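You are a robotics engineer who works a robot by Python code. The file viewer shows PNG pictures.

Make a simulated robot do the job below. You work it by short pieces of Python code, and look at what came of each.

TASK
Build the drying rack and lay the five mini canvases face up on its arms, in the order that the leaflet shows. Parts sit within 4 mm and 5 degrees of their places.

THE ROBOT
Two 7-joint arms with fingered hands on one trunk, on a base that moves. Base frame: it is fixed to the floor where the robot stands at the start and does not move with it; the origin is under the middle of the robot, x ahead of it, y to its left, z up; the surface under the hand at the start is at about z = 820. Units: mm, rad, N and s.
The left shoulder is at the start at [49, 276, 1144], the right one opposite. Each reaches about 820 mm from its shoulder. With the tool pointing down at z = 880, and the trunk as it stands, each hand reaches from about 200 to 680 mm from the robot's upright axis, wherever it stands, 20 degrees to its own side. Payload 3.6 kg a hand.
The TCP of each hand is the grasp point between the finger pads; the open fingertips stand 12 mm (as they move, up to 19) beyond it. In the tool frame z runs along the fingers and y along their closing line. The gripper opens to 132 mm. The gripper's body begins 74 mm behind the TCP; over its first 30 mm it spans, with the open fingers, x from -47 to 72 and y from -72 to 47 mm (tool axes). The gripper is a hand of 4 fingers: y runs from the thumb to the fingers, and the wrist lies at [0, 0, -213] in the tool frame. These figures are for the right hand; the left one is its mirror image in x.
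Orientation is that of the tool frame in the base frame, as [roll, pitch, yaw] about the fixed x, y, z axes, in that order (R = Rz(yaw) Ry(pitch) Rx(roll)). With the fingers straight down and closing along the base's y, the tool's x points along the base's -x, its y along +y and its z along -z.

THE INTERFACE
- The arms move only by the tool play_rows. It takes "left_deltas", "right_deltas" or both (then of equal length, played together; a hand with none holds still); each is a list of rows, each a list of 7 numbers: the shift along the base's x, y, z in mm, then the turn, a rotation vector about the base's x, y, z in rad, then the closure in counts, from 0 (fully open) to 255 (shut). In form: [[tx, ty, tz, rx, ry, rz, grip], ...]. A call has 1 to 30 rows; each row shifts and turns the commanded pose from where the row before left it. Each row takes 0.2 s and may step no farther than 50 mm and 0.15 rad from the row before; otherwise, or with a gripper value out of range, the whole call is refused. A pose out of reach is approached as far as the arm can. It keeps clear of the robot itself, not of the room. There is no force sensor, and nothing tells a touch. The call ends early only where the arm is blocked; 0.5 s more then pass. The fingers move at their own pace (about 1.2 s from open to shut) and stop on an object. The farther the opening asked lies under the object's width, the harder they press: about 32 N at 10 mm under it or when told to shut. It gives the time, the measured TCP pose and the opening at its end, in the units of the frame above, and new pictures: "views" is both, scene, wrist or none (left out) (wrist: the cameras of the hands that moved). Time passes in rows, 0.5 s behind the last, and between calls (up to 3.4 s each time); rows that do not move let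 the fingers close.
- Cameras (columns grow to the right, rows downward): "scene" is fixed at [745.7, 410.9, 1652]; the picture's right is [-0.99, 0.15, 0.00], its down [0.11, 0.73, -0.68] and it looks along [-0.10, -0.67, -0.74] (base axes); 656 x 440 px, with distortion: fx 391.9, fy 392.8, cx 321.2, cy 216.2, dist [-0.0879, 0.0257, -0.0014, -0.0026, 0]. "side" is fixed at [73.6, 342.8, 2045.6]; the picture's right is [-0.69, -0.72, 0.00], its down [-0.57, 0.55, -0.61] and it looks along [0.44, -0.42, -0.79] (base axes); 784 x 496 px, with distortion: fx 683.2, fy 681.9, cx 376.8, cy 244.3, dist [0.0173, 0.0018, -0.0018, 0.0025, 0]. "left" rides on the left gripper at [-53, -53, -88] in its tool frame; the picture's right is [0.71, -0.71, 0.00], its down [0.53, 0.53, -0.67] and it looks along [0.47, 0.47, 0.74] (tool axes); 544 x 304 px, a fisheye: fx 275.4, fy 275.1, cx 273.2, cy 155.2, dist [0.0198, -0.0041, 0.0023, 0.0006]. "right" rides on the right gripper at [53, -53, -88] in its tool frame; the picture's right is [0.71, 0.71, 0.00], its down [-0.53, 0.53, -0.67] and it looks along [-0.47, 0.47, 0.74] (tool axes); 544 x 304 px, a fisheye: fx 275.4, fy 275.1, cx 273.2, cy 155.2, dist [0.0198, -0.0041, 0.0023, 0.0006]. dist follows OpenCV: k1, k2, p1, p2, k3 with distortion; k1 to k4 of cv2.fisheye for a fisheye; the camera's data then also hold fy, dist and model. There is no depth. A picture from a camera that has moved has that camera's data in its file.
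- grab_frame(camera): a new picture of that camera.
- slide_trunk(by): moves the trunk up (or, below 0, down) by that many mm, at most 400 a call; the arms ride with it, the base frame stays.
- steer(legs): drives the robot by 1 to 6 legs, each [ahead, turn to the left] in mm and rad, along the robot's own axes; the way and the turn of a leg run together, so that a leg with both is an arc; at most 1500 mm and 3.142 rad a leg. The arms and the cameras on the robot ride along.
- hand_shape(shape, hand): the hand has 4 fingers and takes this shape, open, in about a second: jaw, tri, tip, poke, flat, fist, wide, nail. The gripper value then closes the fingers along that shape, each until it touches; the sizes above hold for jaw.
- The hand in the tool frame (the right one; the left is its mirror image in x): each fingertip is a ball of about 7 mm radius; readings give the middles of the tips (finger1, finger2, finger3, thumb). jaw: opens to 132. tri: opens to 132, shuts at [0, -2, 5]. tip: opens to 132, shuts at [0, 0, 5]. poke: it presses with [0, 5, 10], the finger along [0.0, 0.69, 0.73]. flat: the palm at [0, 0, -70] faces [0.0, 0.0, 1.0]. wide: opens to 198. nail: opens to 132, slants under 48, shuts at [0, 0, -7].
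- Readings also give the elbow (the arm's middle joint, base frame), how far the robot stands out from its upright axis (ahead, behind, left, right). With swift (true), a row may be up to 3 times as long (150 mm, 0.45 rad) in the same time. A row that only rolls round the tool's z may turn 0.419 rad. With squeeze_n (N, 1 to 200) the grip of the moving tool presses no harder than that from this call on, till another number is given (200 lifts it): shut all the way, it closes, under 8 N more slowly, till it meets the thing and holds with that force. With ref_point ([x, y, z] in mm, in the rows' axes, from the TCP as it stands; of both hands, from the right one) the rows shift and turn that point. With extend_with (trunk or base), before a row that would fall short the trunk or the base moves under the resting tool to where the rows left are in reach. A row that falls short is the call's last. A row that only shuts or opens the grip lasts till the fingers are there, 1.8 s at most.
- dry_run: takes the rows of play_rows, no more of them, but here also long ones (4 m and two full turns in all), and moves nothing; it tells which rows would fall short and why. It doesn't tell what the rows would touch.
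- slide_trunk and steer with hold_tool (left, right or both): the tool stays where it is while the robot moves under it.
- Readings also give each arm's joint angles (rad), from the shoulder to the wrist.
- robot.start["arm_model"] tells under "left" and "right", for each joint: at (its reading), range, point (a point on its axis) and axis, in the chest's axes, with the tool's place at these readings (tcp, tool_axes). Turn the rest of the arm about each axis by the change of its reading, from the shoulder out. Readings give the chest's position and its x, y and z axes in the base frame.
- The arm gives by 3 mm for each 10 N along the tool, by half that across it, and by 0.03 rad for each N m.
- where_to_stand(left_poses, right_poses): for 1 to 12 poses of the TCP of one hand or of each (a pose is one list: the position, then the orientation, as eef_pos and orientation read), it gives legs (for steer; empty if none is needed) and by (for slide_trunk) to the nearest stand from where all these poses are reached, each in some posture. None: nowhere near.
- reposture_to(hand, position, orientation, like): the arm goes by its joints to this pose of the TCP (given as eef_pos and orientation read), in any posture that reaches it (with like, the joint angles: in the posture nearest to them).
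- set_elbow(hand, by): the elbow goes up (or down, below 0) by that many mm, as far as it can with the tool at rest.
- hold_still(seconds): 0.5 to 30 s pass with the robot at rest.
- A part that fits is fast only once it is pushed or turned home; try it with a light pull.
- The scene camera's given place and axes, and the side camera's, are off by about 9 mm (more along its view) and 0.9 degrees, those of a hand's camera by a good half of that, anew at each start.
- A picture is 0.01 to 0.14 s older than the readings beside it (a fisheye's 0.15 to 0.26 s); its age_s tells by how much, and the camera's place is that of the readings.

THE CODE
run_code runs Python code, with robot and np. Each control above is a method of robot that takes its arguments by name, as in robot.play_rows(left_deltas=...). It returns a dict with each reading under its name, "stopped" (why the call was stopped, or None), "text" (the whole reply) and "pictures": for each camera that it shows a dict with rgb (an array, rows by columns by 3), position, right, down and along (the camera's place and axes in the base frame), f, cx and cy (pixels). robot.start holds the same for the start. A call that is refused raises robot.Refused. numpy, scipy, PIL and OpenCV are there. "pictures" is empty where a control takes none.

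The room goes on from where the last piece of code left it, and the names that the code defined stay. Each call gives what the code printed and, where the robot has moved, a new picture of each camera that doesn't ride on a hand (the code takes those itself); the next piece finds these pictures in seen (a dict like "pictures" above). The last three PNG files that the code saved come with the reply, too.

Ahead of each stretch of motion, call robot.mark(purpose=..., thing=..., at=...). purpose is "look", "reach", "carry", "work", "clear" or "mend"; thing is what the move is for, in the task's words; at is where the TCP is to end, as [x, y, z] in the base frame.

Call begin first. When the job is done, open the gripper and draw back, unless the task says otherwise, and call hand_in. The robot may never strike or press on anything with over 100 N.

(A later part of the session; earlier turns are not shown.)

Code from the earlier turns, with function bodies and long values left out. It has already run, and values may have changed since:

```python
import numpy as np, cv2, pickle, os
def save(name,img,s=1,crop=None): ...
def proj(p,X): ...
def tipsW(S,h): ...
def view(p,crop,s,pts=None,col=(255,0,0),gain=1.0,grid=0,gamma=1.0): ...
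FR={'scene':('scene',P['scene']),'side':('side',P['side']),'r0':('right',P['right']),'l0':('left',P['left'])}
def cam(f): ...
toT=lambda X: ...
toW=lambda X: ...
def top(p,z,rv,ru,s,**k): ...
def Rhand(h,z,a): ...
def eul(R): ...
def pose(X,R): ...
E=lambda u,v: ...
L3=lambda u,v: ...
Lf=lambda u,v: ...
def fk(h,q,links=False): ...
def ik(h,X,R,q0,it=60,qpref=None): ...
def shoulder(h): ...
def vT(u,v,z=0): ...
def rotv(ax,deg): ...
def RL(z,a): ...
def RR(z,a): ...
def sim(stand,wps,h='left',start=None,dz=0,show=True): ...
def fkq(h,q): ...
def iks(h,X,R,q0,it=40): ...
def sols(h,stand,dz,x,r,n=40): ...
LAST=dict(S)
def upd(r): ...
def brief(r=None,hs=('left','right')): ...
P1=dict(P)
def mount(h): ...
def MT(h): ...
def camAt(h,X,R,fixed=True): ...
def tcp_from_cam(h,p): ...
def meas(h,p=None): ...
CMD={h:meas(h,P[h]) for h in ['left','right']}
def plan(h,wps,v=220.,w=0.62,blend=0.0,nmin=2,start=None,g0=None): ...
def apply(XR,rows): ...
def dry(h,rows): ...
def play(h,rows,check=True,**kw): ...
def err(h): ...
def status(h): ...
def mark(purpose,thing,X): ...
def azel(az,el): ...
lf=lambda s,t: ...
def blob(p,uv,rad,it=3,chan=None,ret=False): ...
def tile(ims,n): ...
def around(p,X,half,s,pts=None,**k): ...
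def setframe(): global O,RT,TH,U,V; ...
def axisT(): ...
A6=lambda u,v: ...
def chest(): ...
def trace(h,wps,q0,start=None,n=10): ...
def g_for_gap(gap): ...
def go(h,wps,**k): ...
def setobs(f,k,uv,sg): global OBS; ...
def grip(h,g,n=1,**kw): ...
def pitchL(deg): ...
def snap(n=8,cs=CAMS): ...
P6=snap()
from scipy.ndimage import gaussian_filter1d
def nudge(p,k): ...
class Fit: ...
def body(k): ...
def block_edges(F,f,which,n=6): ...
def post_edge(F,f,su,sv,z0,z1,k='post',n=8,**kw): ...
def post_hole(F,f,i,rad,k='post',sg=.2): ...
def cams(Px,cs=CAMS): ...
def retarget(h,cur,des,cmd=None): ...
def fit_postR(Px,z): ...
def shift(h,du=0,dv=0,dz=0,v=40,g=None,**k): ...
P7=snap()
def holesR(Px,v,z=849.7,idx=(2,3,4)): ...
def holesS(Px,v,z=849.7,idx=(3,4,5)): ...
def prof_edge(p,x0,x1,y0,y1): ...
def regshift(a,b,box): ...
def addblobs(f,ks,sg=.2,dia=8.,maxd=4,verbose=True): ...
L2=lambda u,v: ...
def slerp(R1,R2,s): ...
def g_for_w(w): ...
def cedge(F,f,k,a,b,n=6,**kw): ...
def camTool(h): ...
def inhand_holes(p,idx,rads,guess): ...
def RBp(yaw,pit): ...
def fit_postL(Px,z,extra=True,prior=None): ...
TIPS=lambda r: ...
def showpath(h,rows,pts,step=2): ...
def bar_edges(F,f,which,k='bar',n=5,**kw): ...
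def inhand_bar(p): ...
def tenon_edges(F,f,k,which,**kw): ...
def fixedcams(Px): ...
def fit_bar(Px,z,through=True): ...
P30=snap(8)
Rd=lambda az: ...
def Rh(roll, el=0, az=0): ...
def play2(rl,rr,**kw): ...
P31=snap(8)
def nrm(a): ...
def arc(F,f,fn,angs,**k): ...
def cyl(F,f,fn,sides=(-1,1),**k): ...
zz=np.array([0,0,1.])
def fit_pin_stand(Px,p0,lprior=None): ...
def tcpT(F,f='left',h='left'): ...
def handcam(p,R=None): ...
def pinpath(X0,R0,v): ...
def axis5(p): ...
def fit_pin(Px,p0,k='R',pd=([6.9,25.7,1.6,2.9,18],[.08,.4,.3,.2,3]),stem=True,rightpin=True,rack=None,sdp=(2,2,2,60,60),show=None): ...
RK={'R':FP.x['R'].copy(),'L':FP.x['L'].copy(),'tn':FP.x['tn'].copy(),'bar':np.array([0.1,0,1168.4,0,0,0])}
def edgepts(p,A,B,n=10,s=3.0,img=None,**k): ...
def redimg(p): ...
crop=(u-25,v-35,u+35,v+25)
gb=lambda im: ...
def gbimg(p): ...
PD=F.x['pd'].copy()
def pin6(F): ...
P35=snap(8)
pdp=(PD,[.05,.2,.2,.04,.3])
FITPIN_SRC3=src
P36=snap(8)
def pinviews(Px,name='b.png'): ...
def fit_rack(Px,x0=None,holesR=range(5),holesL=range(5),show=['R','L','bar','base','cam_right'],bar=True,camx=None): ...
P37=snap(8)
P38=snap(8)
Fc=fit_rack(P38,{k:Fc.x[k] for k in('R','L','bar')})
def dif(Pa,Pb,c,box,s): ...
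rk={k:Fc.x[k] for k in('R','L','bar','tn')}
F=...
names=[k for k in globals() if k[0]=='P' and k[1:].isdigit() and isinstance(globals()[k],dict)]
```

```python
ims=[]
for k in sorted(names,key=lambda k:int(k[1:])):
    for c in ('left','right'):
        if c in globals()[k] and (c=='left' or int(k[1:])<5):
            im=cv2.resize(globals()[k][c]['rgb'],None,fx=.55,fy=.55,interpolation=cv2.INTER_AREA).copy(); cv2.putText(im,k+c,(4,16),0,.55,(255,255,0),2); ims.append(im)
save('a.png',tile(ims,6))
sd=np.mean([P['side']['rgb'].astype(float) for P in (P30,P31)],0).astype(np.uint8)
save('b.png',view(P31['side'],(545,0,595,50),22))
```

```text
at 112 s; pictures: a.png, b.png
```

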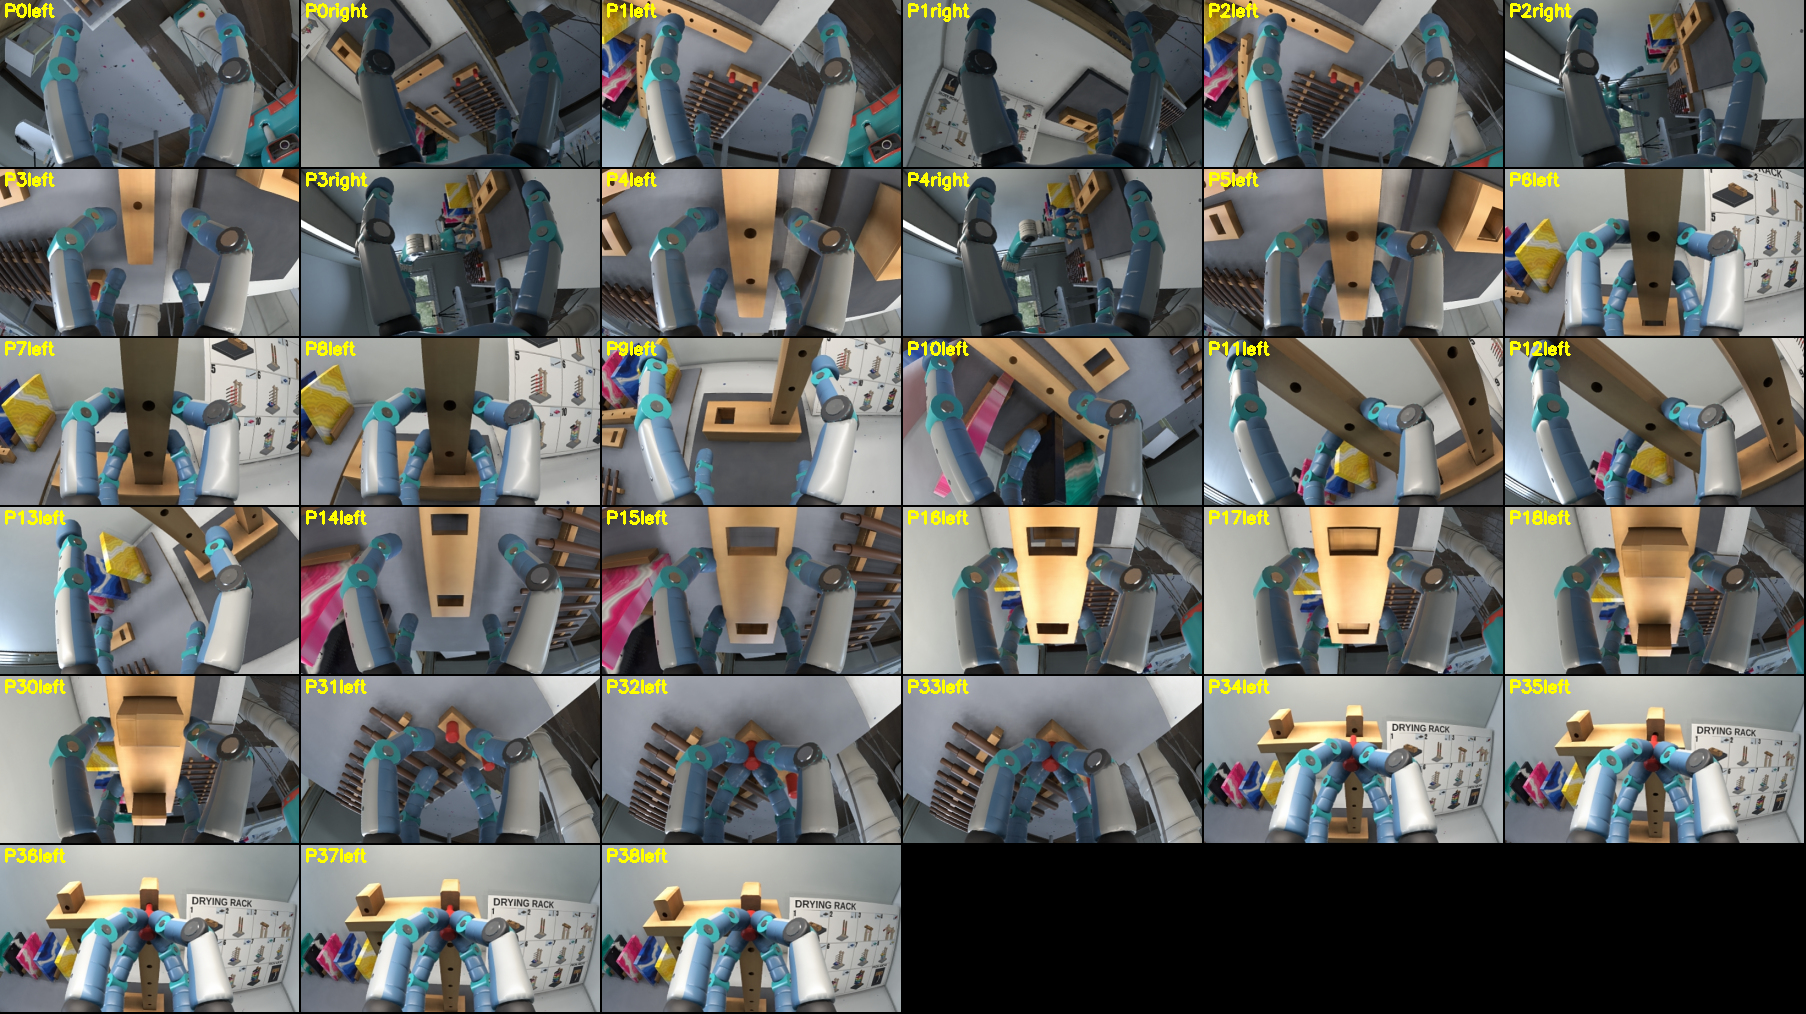

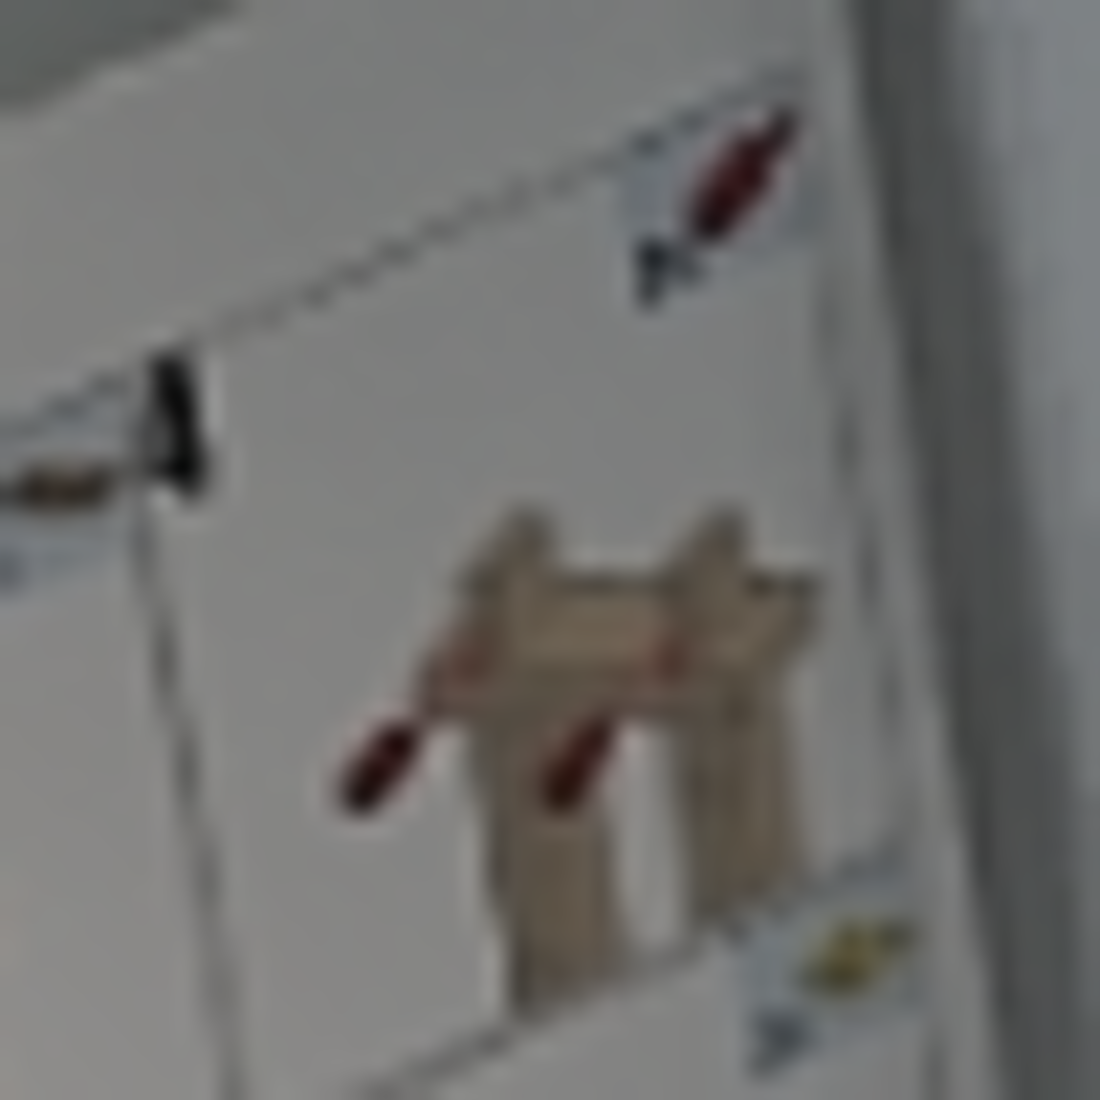

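```python
save('a.png',tile([view(P7['left'],(395,50,515,150),8),view(P6['left'],(395,70,515,170),8)],2))
save('b.png',view(P1['right'],(30,150,270,304),7,gamma=.7))
save('c.png',view(P38['left'],(430,110,544,290),6))
```

```text
at 112 s; pictures: a.png, b.png, c.png
```

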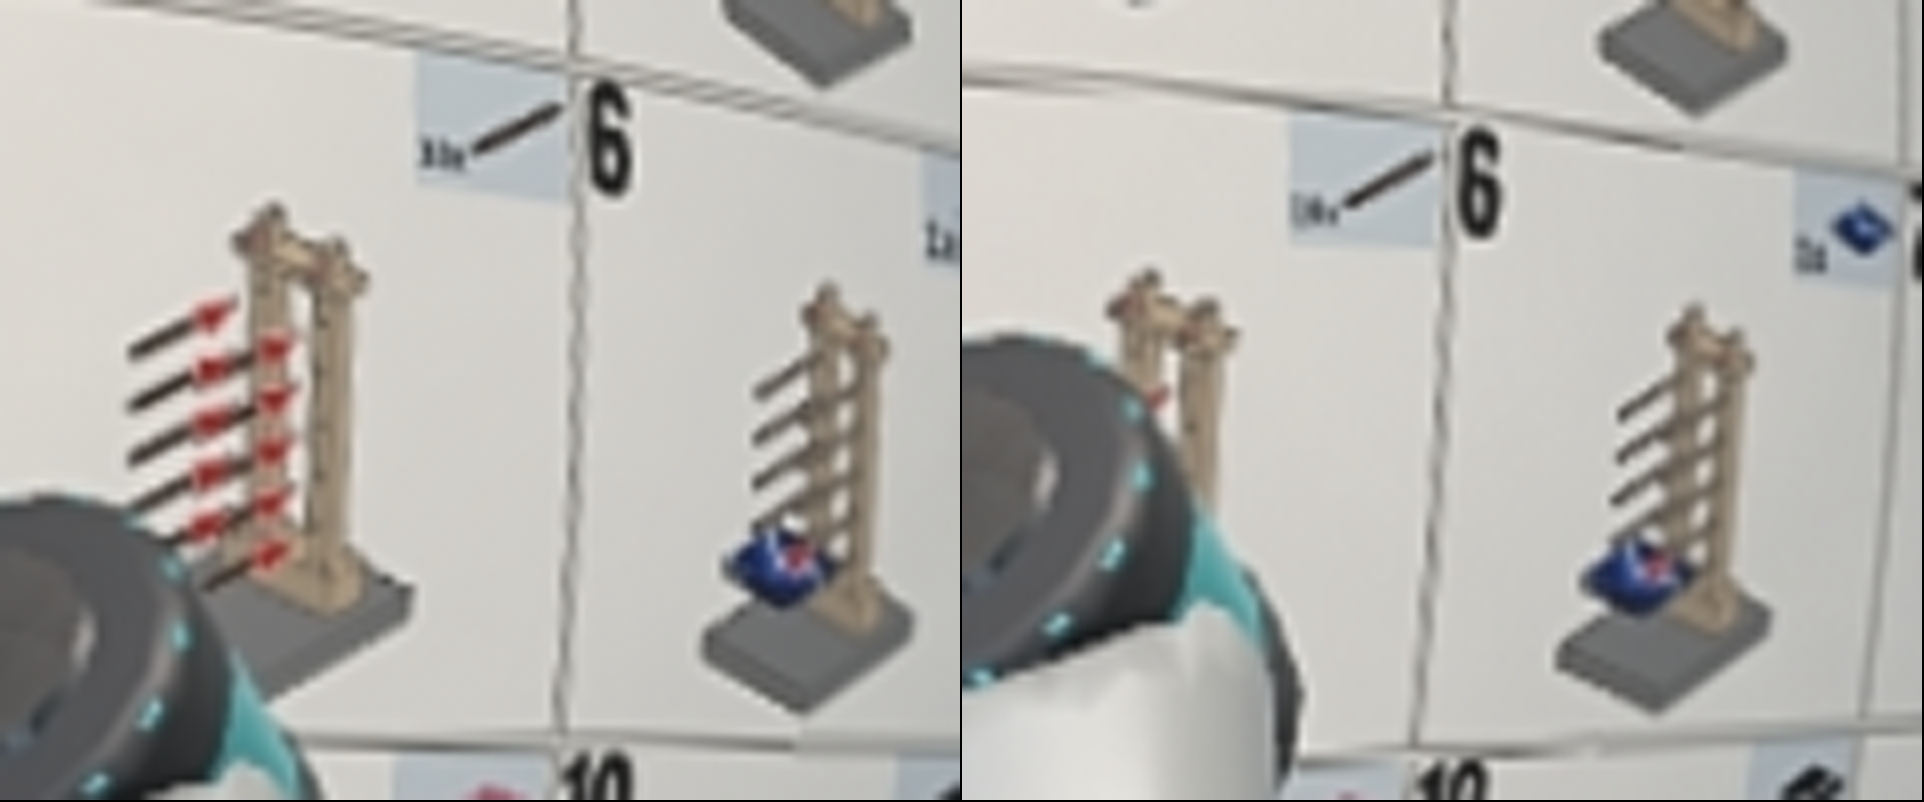

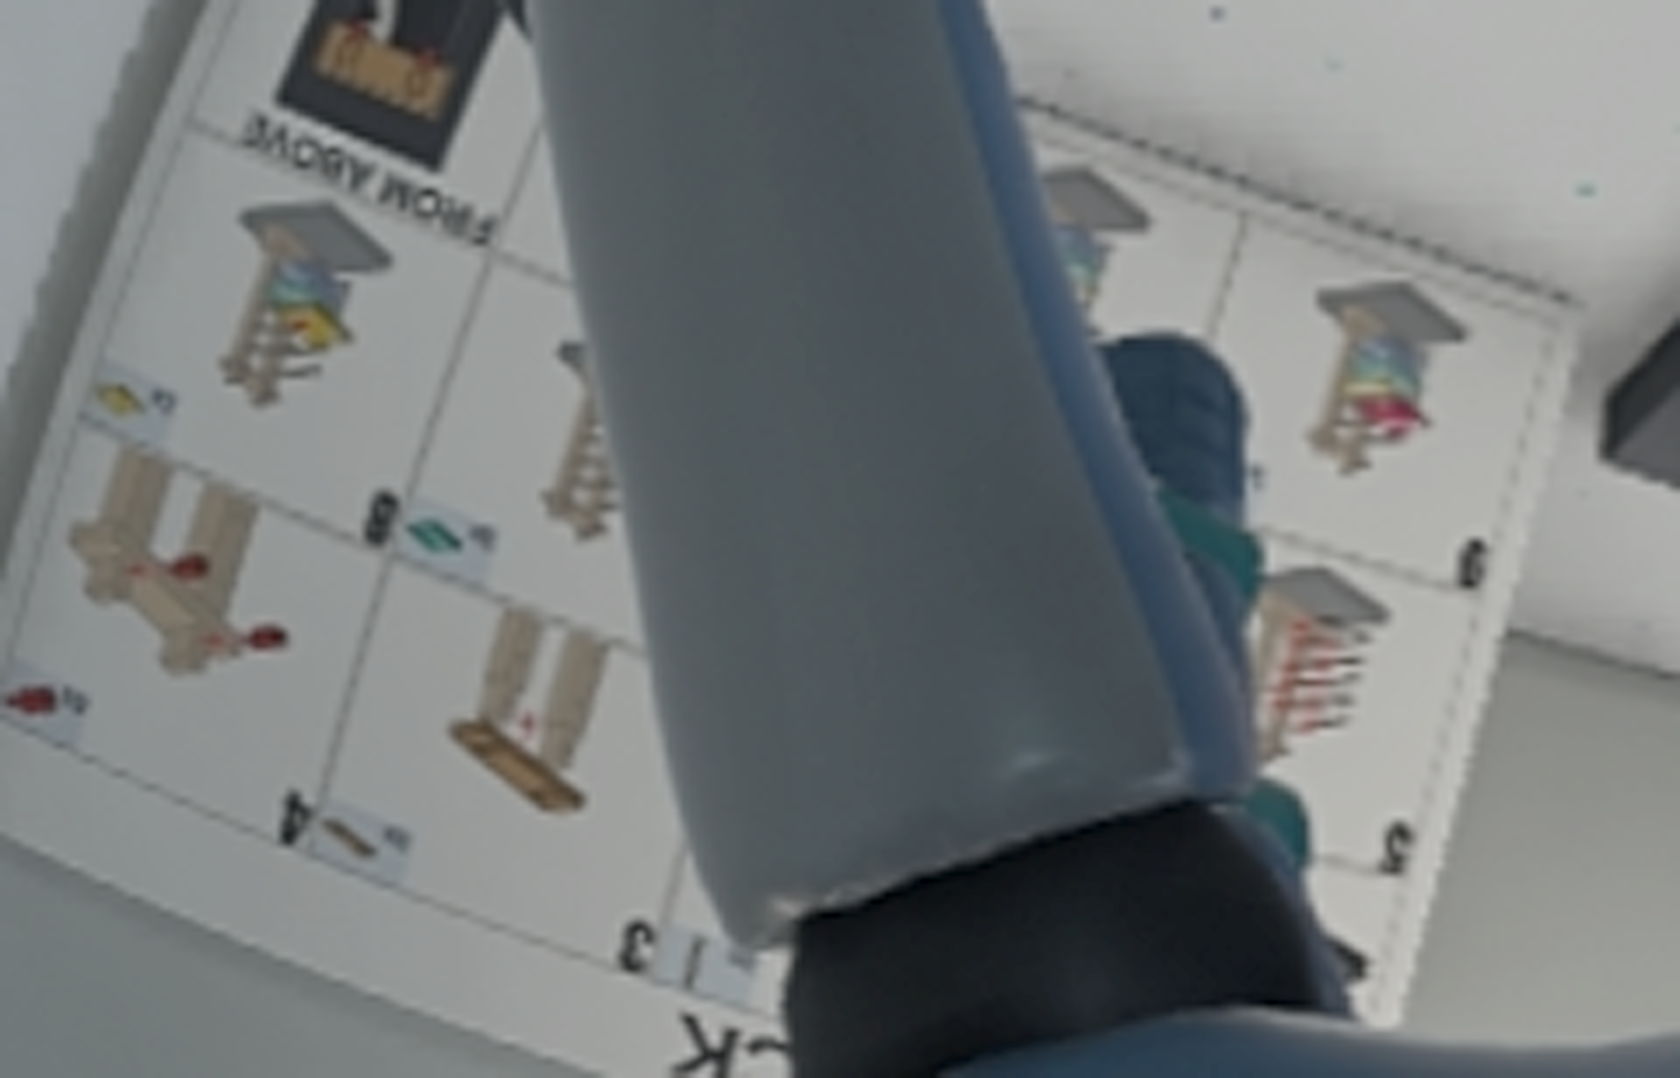

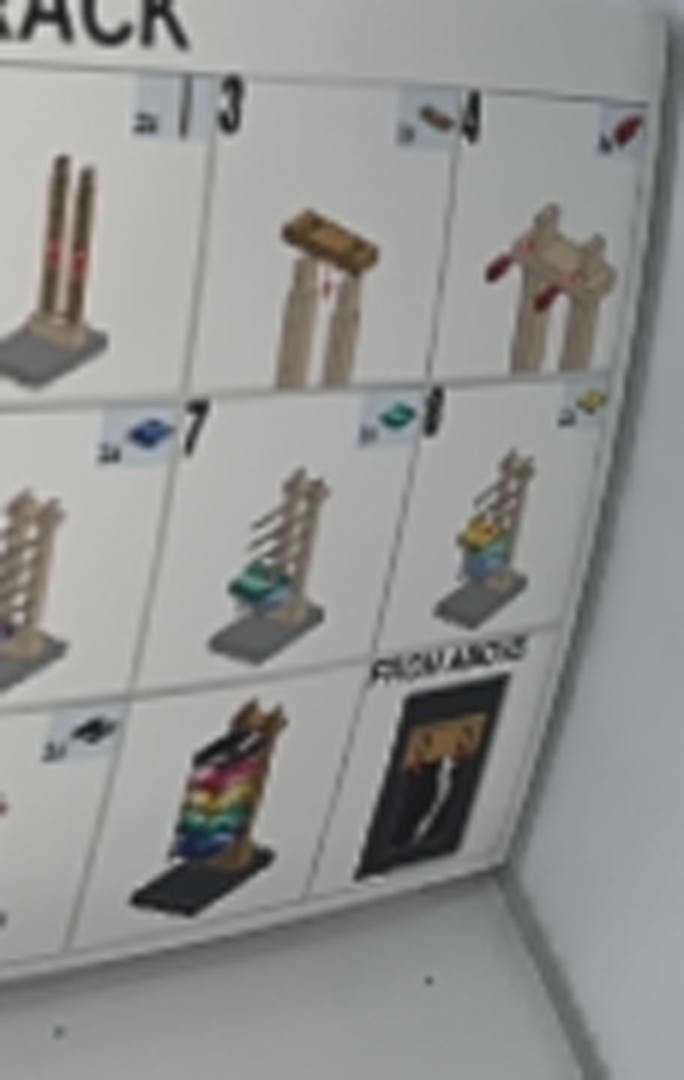

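```python
cur=np.r_[F.x['pin'][:3],0,8,8]; des=np.r_[F.x['pin'][:3]+[6,.6,-.2],0,20,0]
X,R=retarget('left',cur,des)
go('left',[(X,R,255,12)]); status('left')
P39=snap(8)
Fc=fit_rack(P39,{k:Fc.x[k] for k in('R','L','bar')},show=['R','L','bar'])
rk={k:Fc.x[k] for k in('R','L','bar','tn')}
F=fit_pin(P39,[-11,-44.8,1176,0,-15],pd=pdp,stem=False,rightpin=False,rack=rk,sdp=(4,1,.4,15,10),show=['pin','R','bar'])
print('tcp',tcpT(F)[0],'base',regshift(P35['scene'],P39['scene'],(325,165,350,232)).tolist())
save('b.png',tile([F.draw('right',crop,14),F.draw('left',(215,60,335,180),7)],2))
```

```text
t=113.1 left cmd [ -25.   -47.9 1176.6] meas-cmd [-4.5  0.9  1.1] mrad [ 6.  -1.6  3.2] w 9.0 q [1.92, 0.43, -2.24, 1.61, -2.34, 1.78, 1.69] elbow [-204.6  140.5 1392.5]
  R [-0.32, -45.47, 849.85, -5.39, 25.51, 4.45] sd [0.61, 0.8, 0.31, 6.38, 4.74, 11.0]
  L [0.13, 44.67, 849.88, -3.85, 10.31, 20.51] sd [0.52, 0.87, 0.29, 5.34, 2.98, 18.19]
  bar [4.89, -1.43, 1167.8, 1.34, 21.43, 37.36] sd [0.44, 1.71, 0.61, 6.34, 11.01, 5.61]
  pin [-10.95, -44.62, 1176.26, 4.1, -13.04] sd [0.65, 0.4, 0.36, 13.21, 9.51]
  R [-0.33, -45.47, 849.86, -5.51, 24.89, 5.81] sd [0.14, 0.14, 0.09, 0.79, 0.82, 4.8]
  bar [5.01, -1.3, 1167.73, -0.29, 22.11, 38.84] sd [0.35, 0.3, 0.23, 2.99, 3.74, 4.15]
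hole [-7.22, -43.74, 1175.92] tip-hole [14.29, -0.8, 0.1] shoulder-hole [-3.74, -0.88, 0.34]
tcp [ -28.8  -47.9 1175.4] base [-0.01, -0.02, 1.0]
at 113 s; pictures: scene, side, b.png
```

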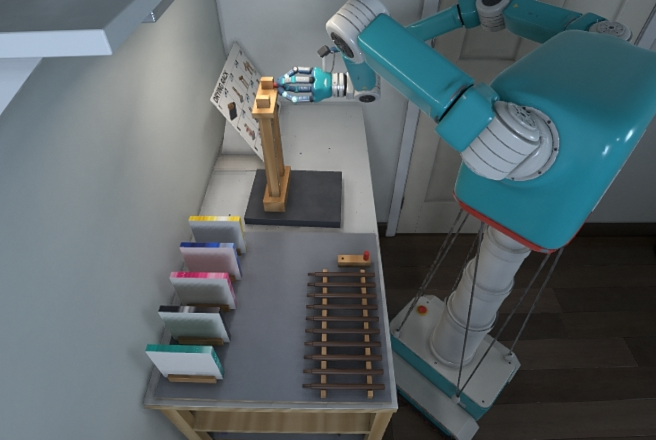

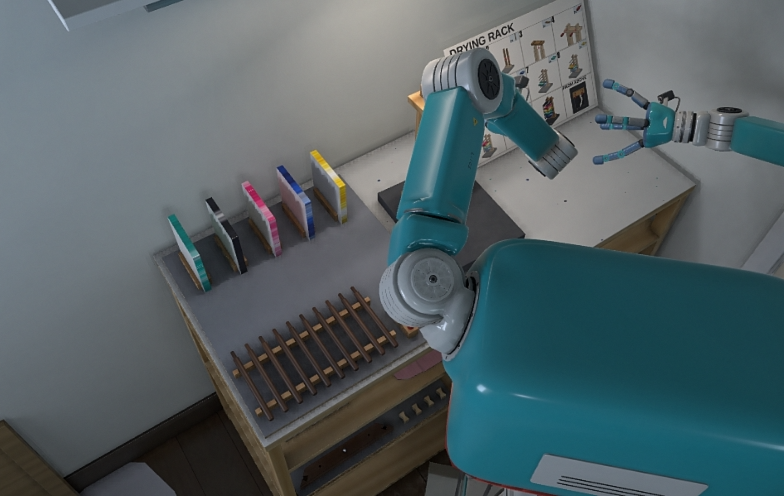

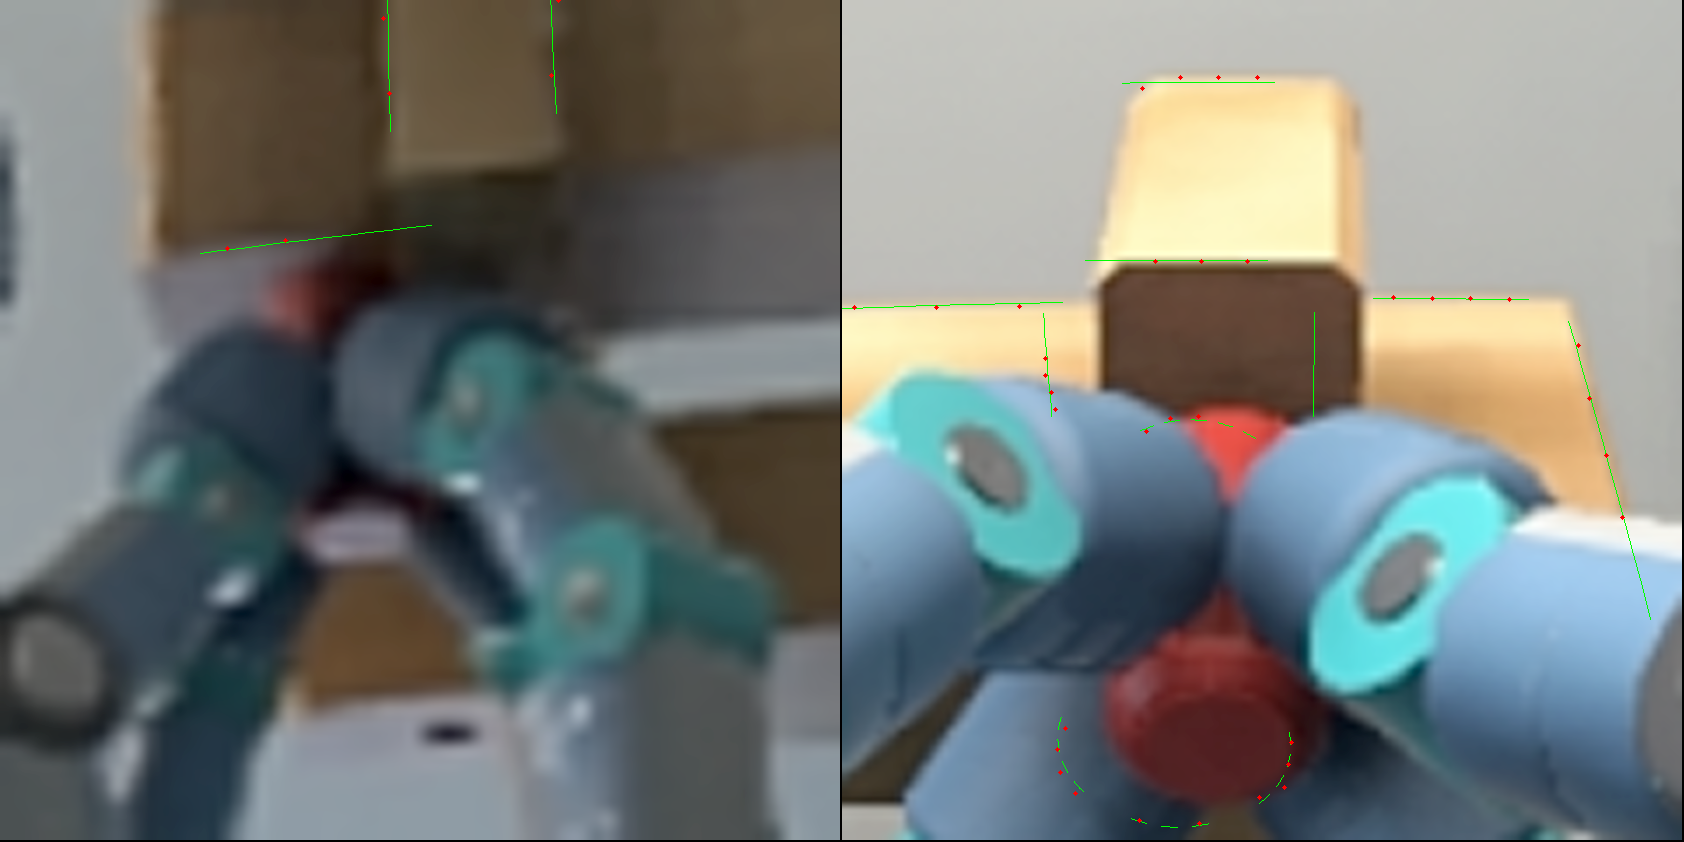

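```python
src=FITPIN_SRC3.replace("show=None):","show=None,cam0=None):").replace("    B_=body(k); hole=","    if cam0 is not None: F.x['cam_left']=np.array(cam0,float)\n    B_=body(k); hole=").replace("searches=(4,3,2,1.5)","searches=(5,4,3,2,1.5)")
exec(src); FITPIN_SRC4=src
F=fit_pin(P39,[-8.7,-44.2,1176,0,-15],pd=pdp,stem=False,rightpin=False,rack=rk,sdp=(4,1,.4,15,10),show=['pin','R','bar','cam_left'],cam0=[-1.5,1,0,-3,0,0])
print('tcp',tcpT(F)[0])
save('b.png',tile([F.draw('left',(215,60,335,180),7),view(P39['scene'],(245,60,325,115),10)],2))
```

```text
pin [-8.95, -44.18, 1175.88, -0.59, -17.16] sd [0.64, 0.36, 0.36, 11.44, 9.44]
  R [-0.33, -45.53, 849.87, -4.5, 24.73, 6.31] sd [0.14, 0.14, 0.09, 0.77, 0.81, 4.78]
  bar [5.02, -1.06, 1167.74, -0.19, 21.26, 40.41] sd [0.35, 0.3, 0.23, 3.02, 3.68, 4.34]
  cam_left [-1.33, 0.45, 0.35, -4.55, -0.8, 1.04] sd [0.45, 0.43, 0.69, 2.5, 2.78, 2.5]
hole [-7.27, -44.13, 1175.94] tip-hole [16.35, -0.06, -0.37] shoulder-hole [-1.68, -0.05, -0.06]
tcp [ -30.   -45.  1176.3]
at 113 s; pictures: b.png
```

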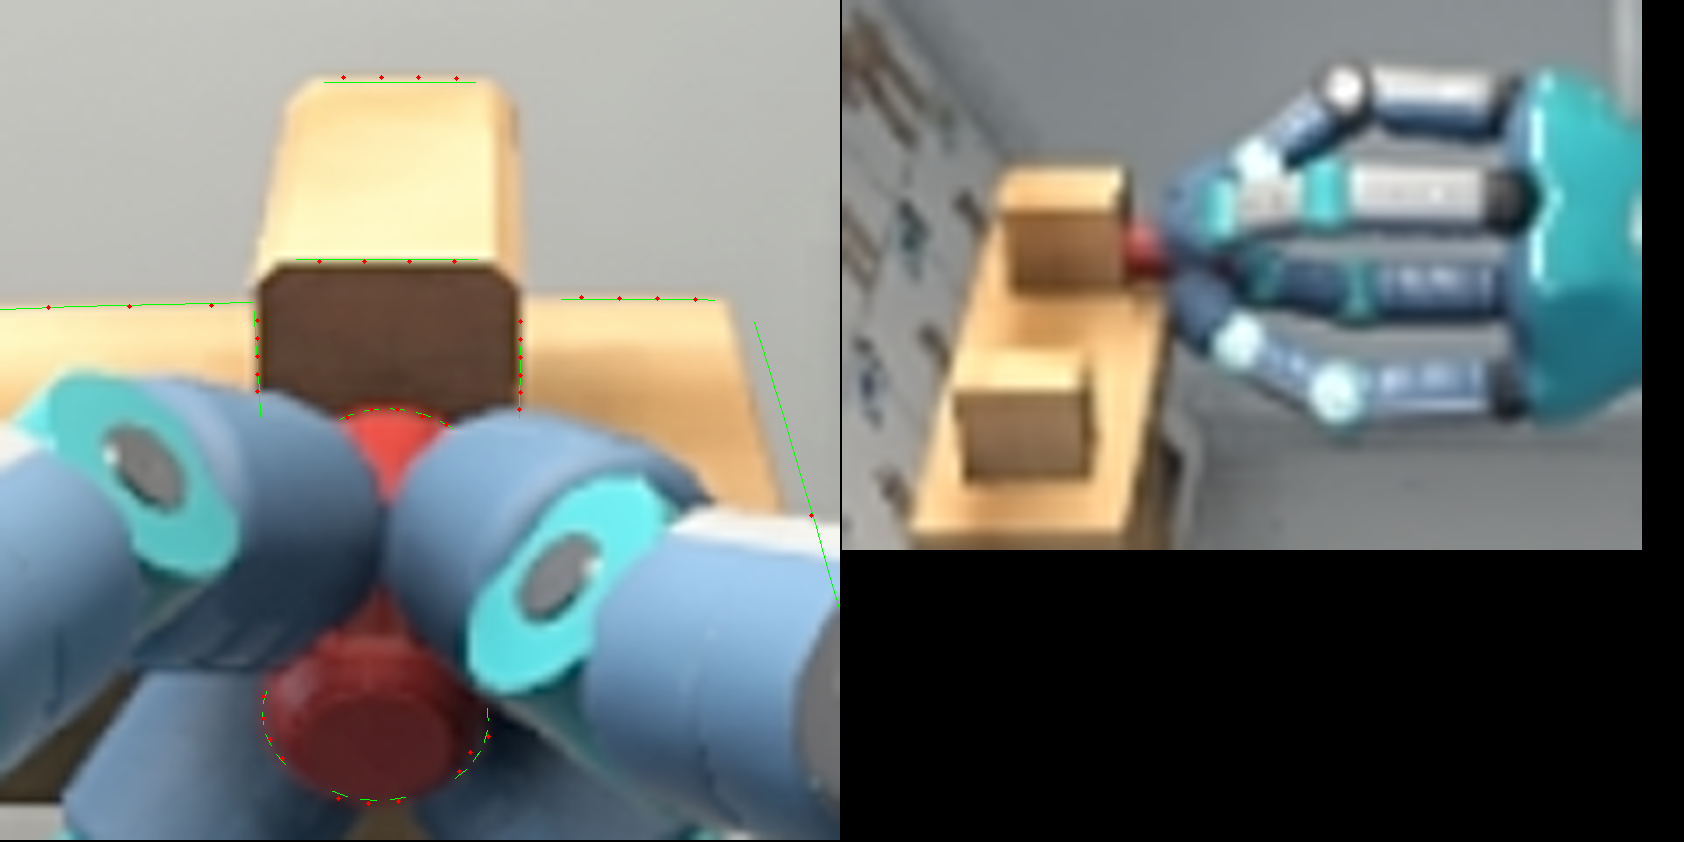

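```python
shift('left',du=4,v=12); status('left')
P40=snap(8)
Fc=fit_rack(P40,{k:Fc.x[k] for k in('R','L','bar')},show=['R','L','bar'])
rk={k:Fc.x[k] for k in('R','L','bar','tn')}
def pingap(p):
    """pixels between the tenon's front top edge and the front rim of the pin head (left camera)"""
    im=p['rgb'].astype(np.float32)[:,267:274].mean(1); g=gaussian_filter1d(im,.6,axis=0,order=1)
    def pk(a,lo,hi):
        j=lo+np.argmax(a[lo:hi]); return j+.5*(a[j-1]-a[j+1])/(a[j-1]-2*a[j]+a[j+1])
    y1=pk(g[:,0]-g[:,1],108,126); y0=pk(-g.mean(1),75,int(y1)-8); return round(y0,2),round(y1,2),round(y1-y0,2)
print([pingap(P['left']) for P in (P38,P39,P40)])
print('base',regshift(P35['scene'],P40['scene'],(325,165,350,232)).tolist())
save('b.png',tile([view(P40['left'],(215,60,335,180),7,gamma=.8),view(P40['scene'],(245,60,325,115),10)],2))
```

```text
t=114.0 left cmd [ -21.   -47.9 1176.6] meas-cmd [-8.   0.5  1.9] mrad [6.8 0.6 1.9] w 9.0 q [1.91, 0.43, -2.24, 1.61, -2.35, 1.77, 1.69] elbow [-205.7  142.8 1393.6]
  R [-0.32, -45.34, 849.93, -3.09, 23.25, -0.68] sd [0.61, 0.8, 0.32, 6.38, 4.75, 11.14]
  L [0.27, 44.88, 849.85, -4.91, 10.53, 23.78] sd [0.52, 0.87, 0.29, 5.31, 2.97, 18.25]
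  bar [5.26, -1.51, 1167.9, -0.38, 23.08, 35.47] sd [0.44, 1.7, 0.6, 6.32, 10.87, 5.61]
[(np.float64(90.6), np.float64(118.0), np.float64(27.4)), (np.float64(96.92), np.float64(118.09), np.float64(21.17)), (np.float64(97.86), np.float64(118.34), np.float64(20.49))]
base [-0.01, -0.02, 1.0]
at 114 s; pictures: scene, side, b.png
```

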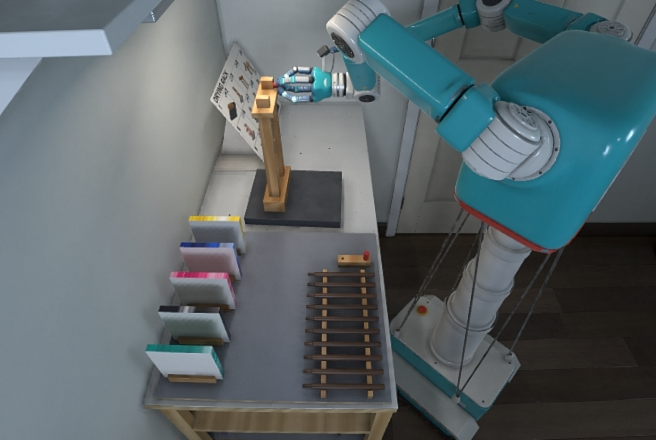

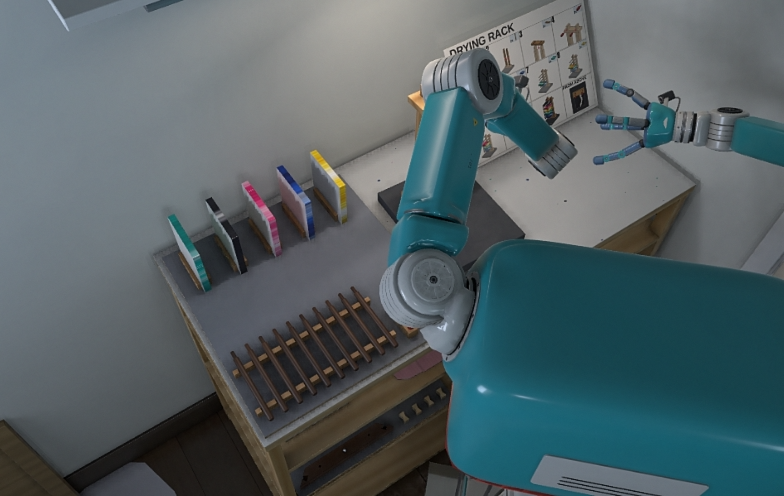

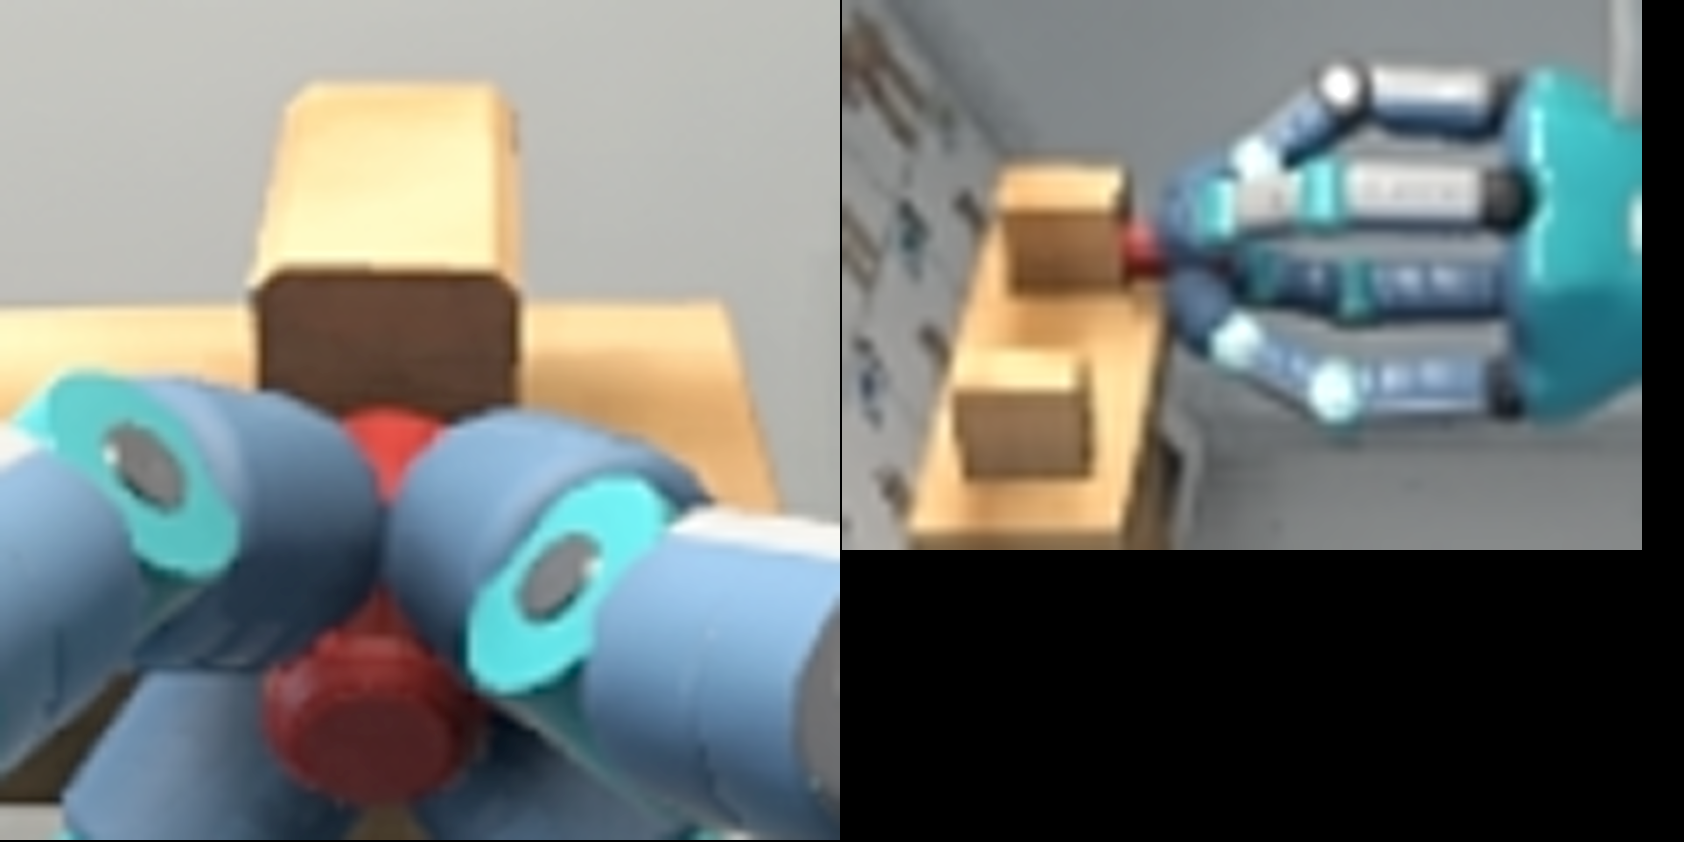

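```python
X,R=CMD['left']
Xp,Rp=retarget('left',np.r_[toT(X)+[21.5,0,0],0,12,0],np.r_[toT(X)+[21.5-25,-.5,-.4],0,-10,0])
go('left',[(Xp,Rp,255,30)]); status('left')
P41=snap(8); print(pingap(P41['left']))
Fd=fit_rack(P41,{'R':RK['R']+[0,0,0,0,-15,0],'L':RK['L']+[0,0,0,0,-5,0],'bar':RK['bar']+[-3,0,0,0,-10,-20]},show=['R','L','bar'])
save('b.png',tile([view(P41['left'],(215,60,335,180),7,gamma=.8),view(P41['scene'],(245,60,325,115),10)],2))
```

```text
t=115.4 left cmd [ -46.   -48.4 1175.7] meas-cmd [3.4 1.9 1. ] mrad [-0.1 -1.5  5.6] w 8.9 q [1.92, 0.41, -2.23, 1.63, -2.34, 1.83, 1.72] elbow [-210.3  137.4 1389.8]
(np.float64(97.54), np.float64(117.78), np.float64(20.24))
  R [0.29, -45.65, 849.75, -6.7, -12.2, -8.76] sd [0.6, 0.8, 0.32, 6.28, 4.43, 10.84]
  L [0.3, 44.74, 849.94, 1.17, -3.69, -0.08] sd [0.52, 0.88, 0.29, 5.48, 2.92, 18.23]
  bar [-3.01, -0.16, 1168.12, 0.26, -8.5, -38.69] sd [0.45, 1.69, 0.58, 6.56, 11.15, 6.22]
at 115 s; pictures: scene, side, b.png
```

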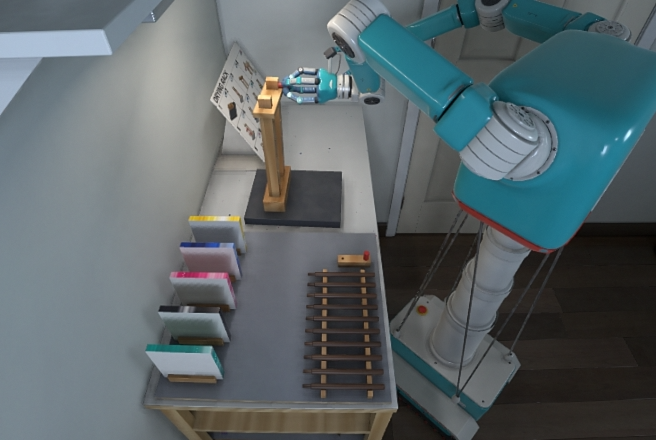

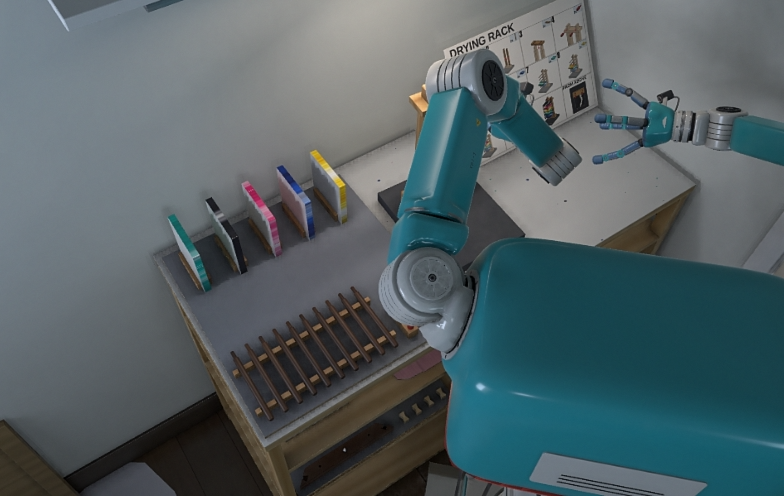

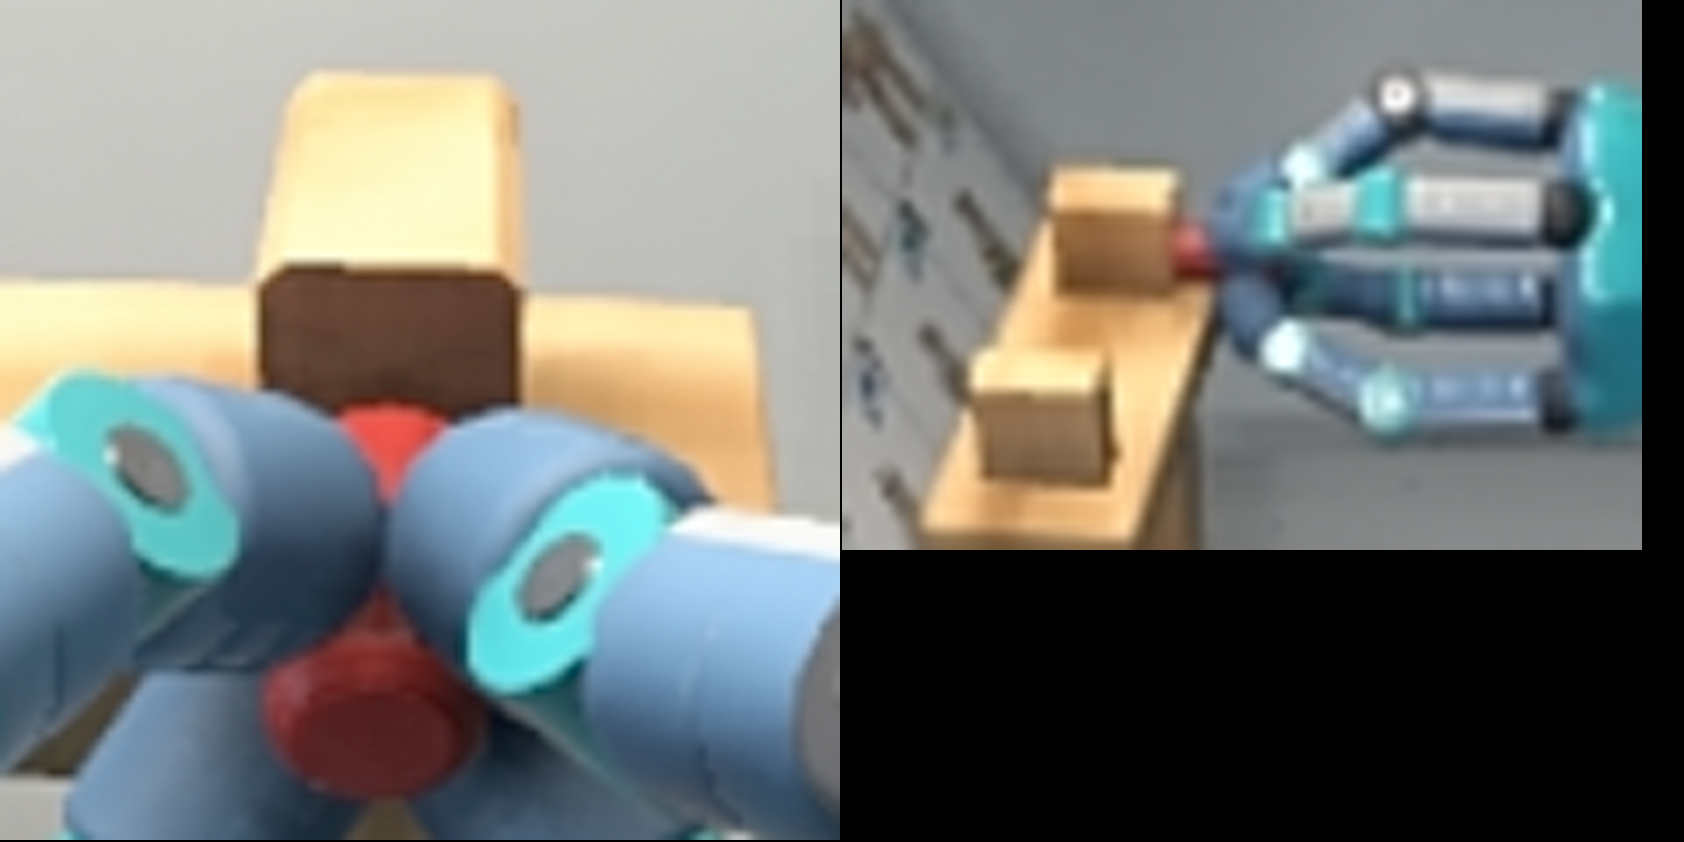

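```python
X0,R0=CMD['left']; g1=g_for_w(40)
r1=[[0,0,0,0,0,0,g1]]
back=toW([-70,-47,1178])
r2=plan('left',[(back,R0,g1)],v=70,g0=g1)
S2=apply(CMD['left'],r2); Rp=Rd(-45); pre=toW([-256.3,236.2,910])
wp=[(toW([-90,-37,1186]),slerp(Rp,Rh(0),.85),g1,150),(toW([-115,10,1130]),slerp(Rp,Rh(0),.5),g1),(toW([-175,135,1000]),slerp(Rp,Rh(0),.12),g1),(toW([-248,228,935]),Rp,g1),(pre,Rp,g1,100)]
r3=plan('left',wp,v=230,blend=.15,start=S2,g0=g1)
trace('left',[(str(i),w[0],w[1]) for i,w in enumerate(wp)],LAST['left_joint angles'],start=S2)
print(len(r2),len(r3),dry('left',r2+r3))
mark('clear','the first pin',back); play('left',r1+r2)
mark('reach','the second pin',toW([-256.3,236.2,875])); play('left',r3); status('left'); print(LAST['left_fingertips'])
P42=snap(8)
Fd=fit_rack(P42,show=['R','L','bar'])
F=fit_pin_stand(P42,[-256.3,236.2,875.2]); F.solve(show=['pin','pd']); print('tcp',tcpT(F)[0])
u_,v_=proj(F.cam('left'),toW(F.x['pin']-zz*12))[0].astype(int); save('a.png',tile([F.draw('left',(u_-40,v_-35,u_+40,v_+35),10),view(P42['right'],(165,5,235,85),9,gamma=.8)],2))
```

```text
0        [2.03, 0.54, -2.12, 1.91, -2.24, 1.73, 1.62] err 0.0 0.0 minmargin 0.13 elbow [-205.8  165.7 1436.4]
1        [2.03, 0.86, -2.05, 2.12, -2.07, 1.31, 1.26] err 0.0 0.0 minmargin 0.31 elbow [-164.7  253.8 1452.7]
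2        [1.83, 1.15, -2.19, 2.29, -1.92, 0.89, 0.78] err 0.0 0.0 minmargin 0.22 elbow [-126.6  345.7 1403.1]
3        [1.61, 1.23, -2.31, 2.45, -2.18, 0.83, 0.83] err 0.0 0.0 minmargin 0.06 elbow [-115.5  380.4 1355.2]
4        [1.51, 1.19, -2.3, 2.43, -2.3, 0.84, 0.91] err 0.0 0.0 minmargin 0.06 elbow [-111.2  376.3 1330.5]
4 20 every row is in reach
t=122.0 left cmd [-256.3  236.2  910. ] meas-cmd [ 1.5  0.5 -0. ] mrad [ 2.5  2.8 -0.6] w 41.1 q [1.44, 1.24, -2.21, 2.44, -2.26, 0.88, 0.84] elbow [-114.7  395.9 1321.4]
[[-26.2, 0.7, 4.5], [0.4, 27.2, 5.2], [26.5, -0.1, 4.9], [-0.2, -27.4, 5.3]]
  R [0.64, -44.92, 849.75, -0.79, 0.63, 0.56] sd [0.59, 0.79, 0.32, 6.25, 4.54, 11.28]
  L [0.58, 44.64, 849.96, 0.84, -0.95, -5.58] sd [0.53, 0.87, 0.3, 5.53, 3.07, 18.2]
  bar [0.81, -0.79, 1168.06, 3.83, 1.34, 5.3] sd [0.44, 1.74, 0.59, 6.58, 11.42, 5.98]
  pin [-257.85, 236.33, 875.49] sd [0.68, 0.67, 0.95]
  pd [6.82, 26.67, 1.65] sd [0.08, 0.72, 0.5]
tcp [-254.5  236.4  909.9]
at 122 s; pictures: scene, side, a.png
```

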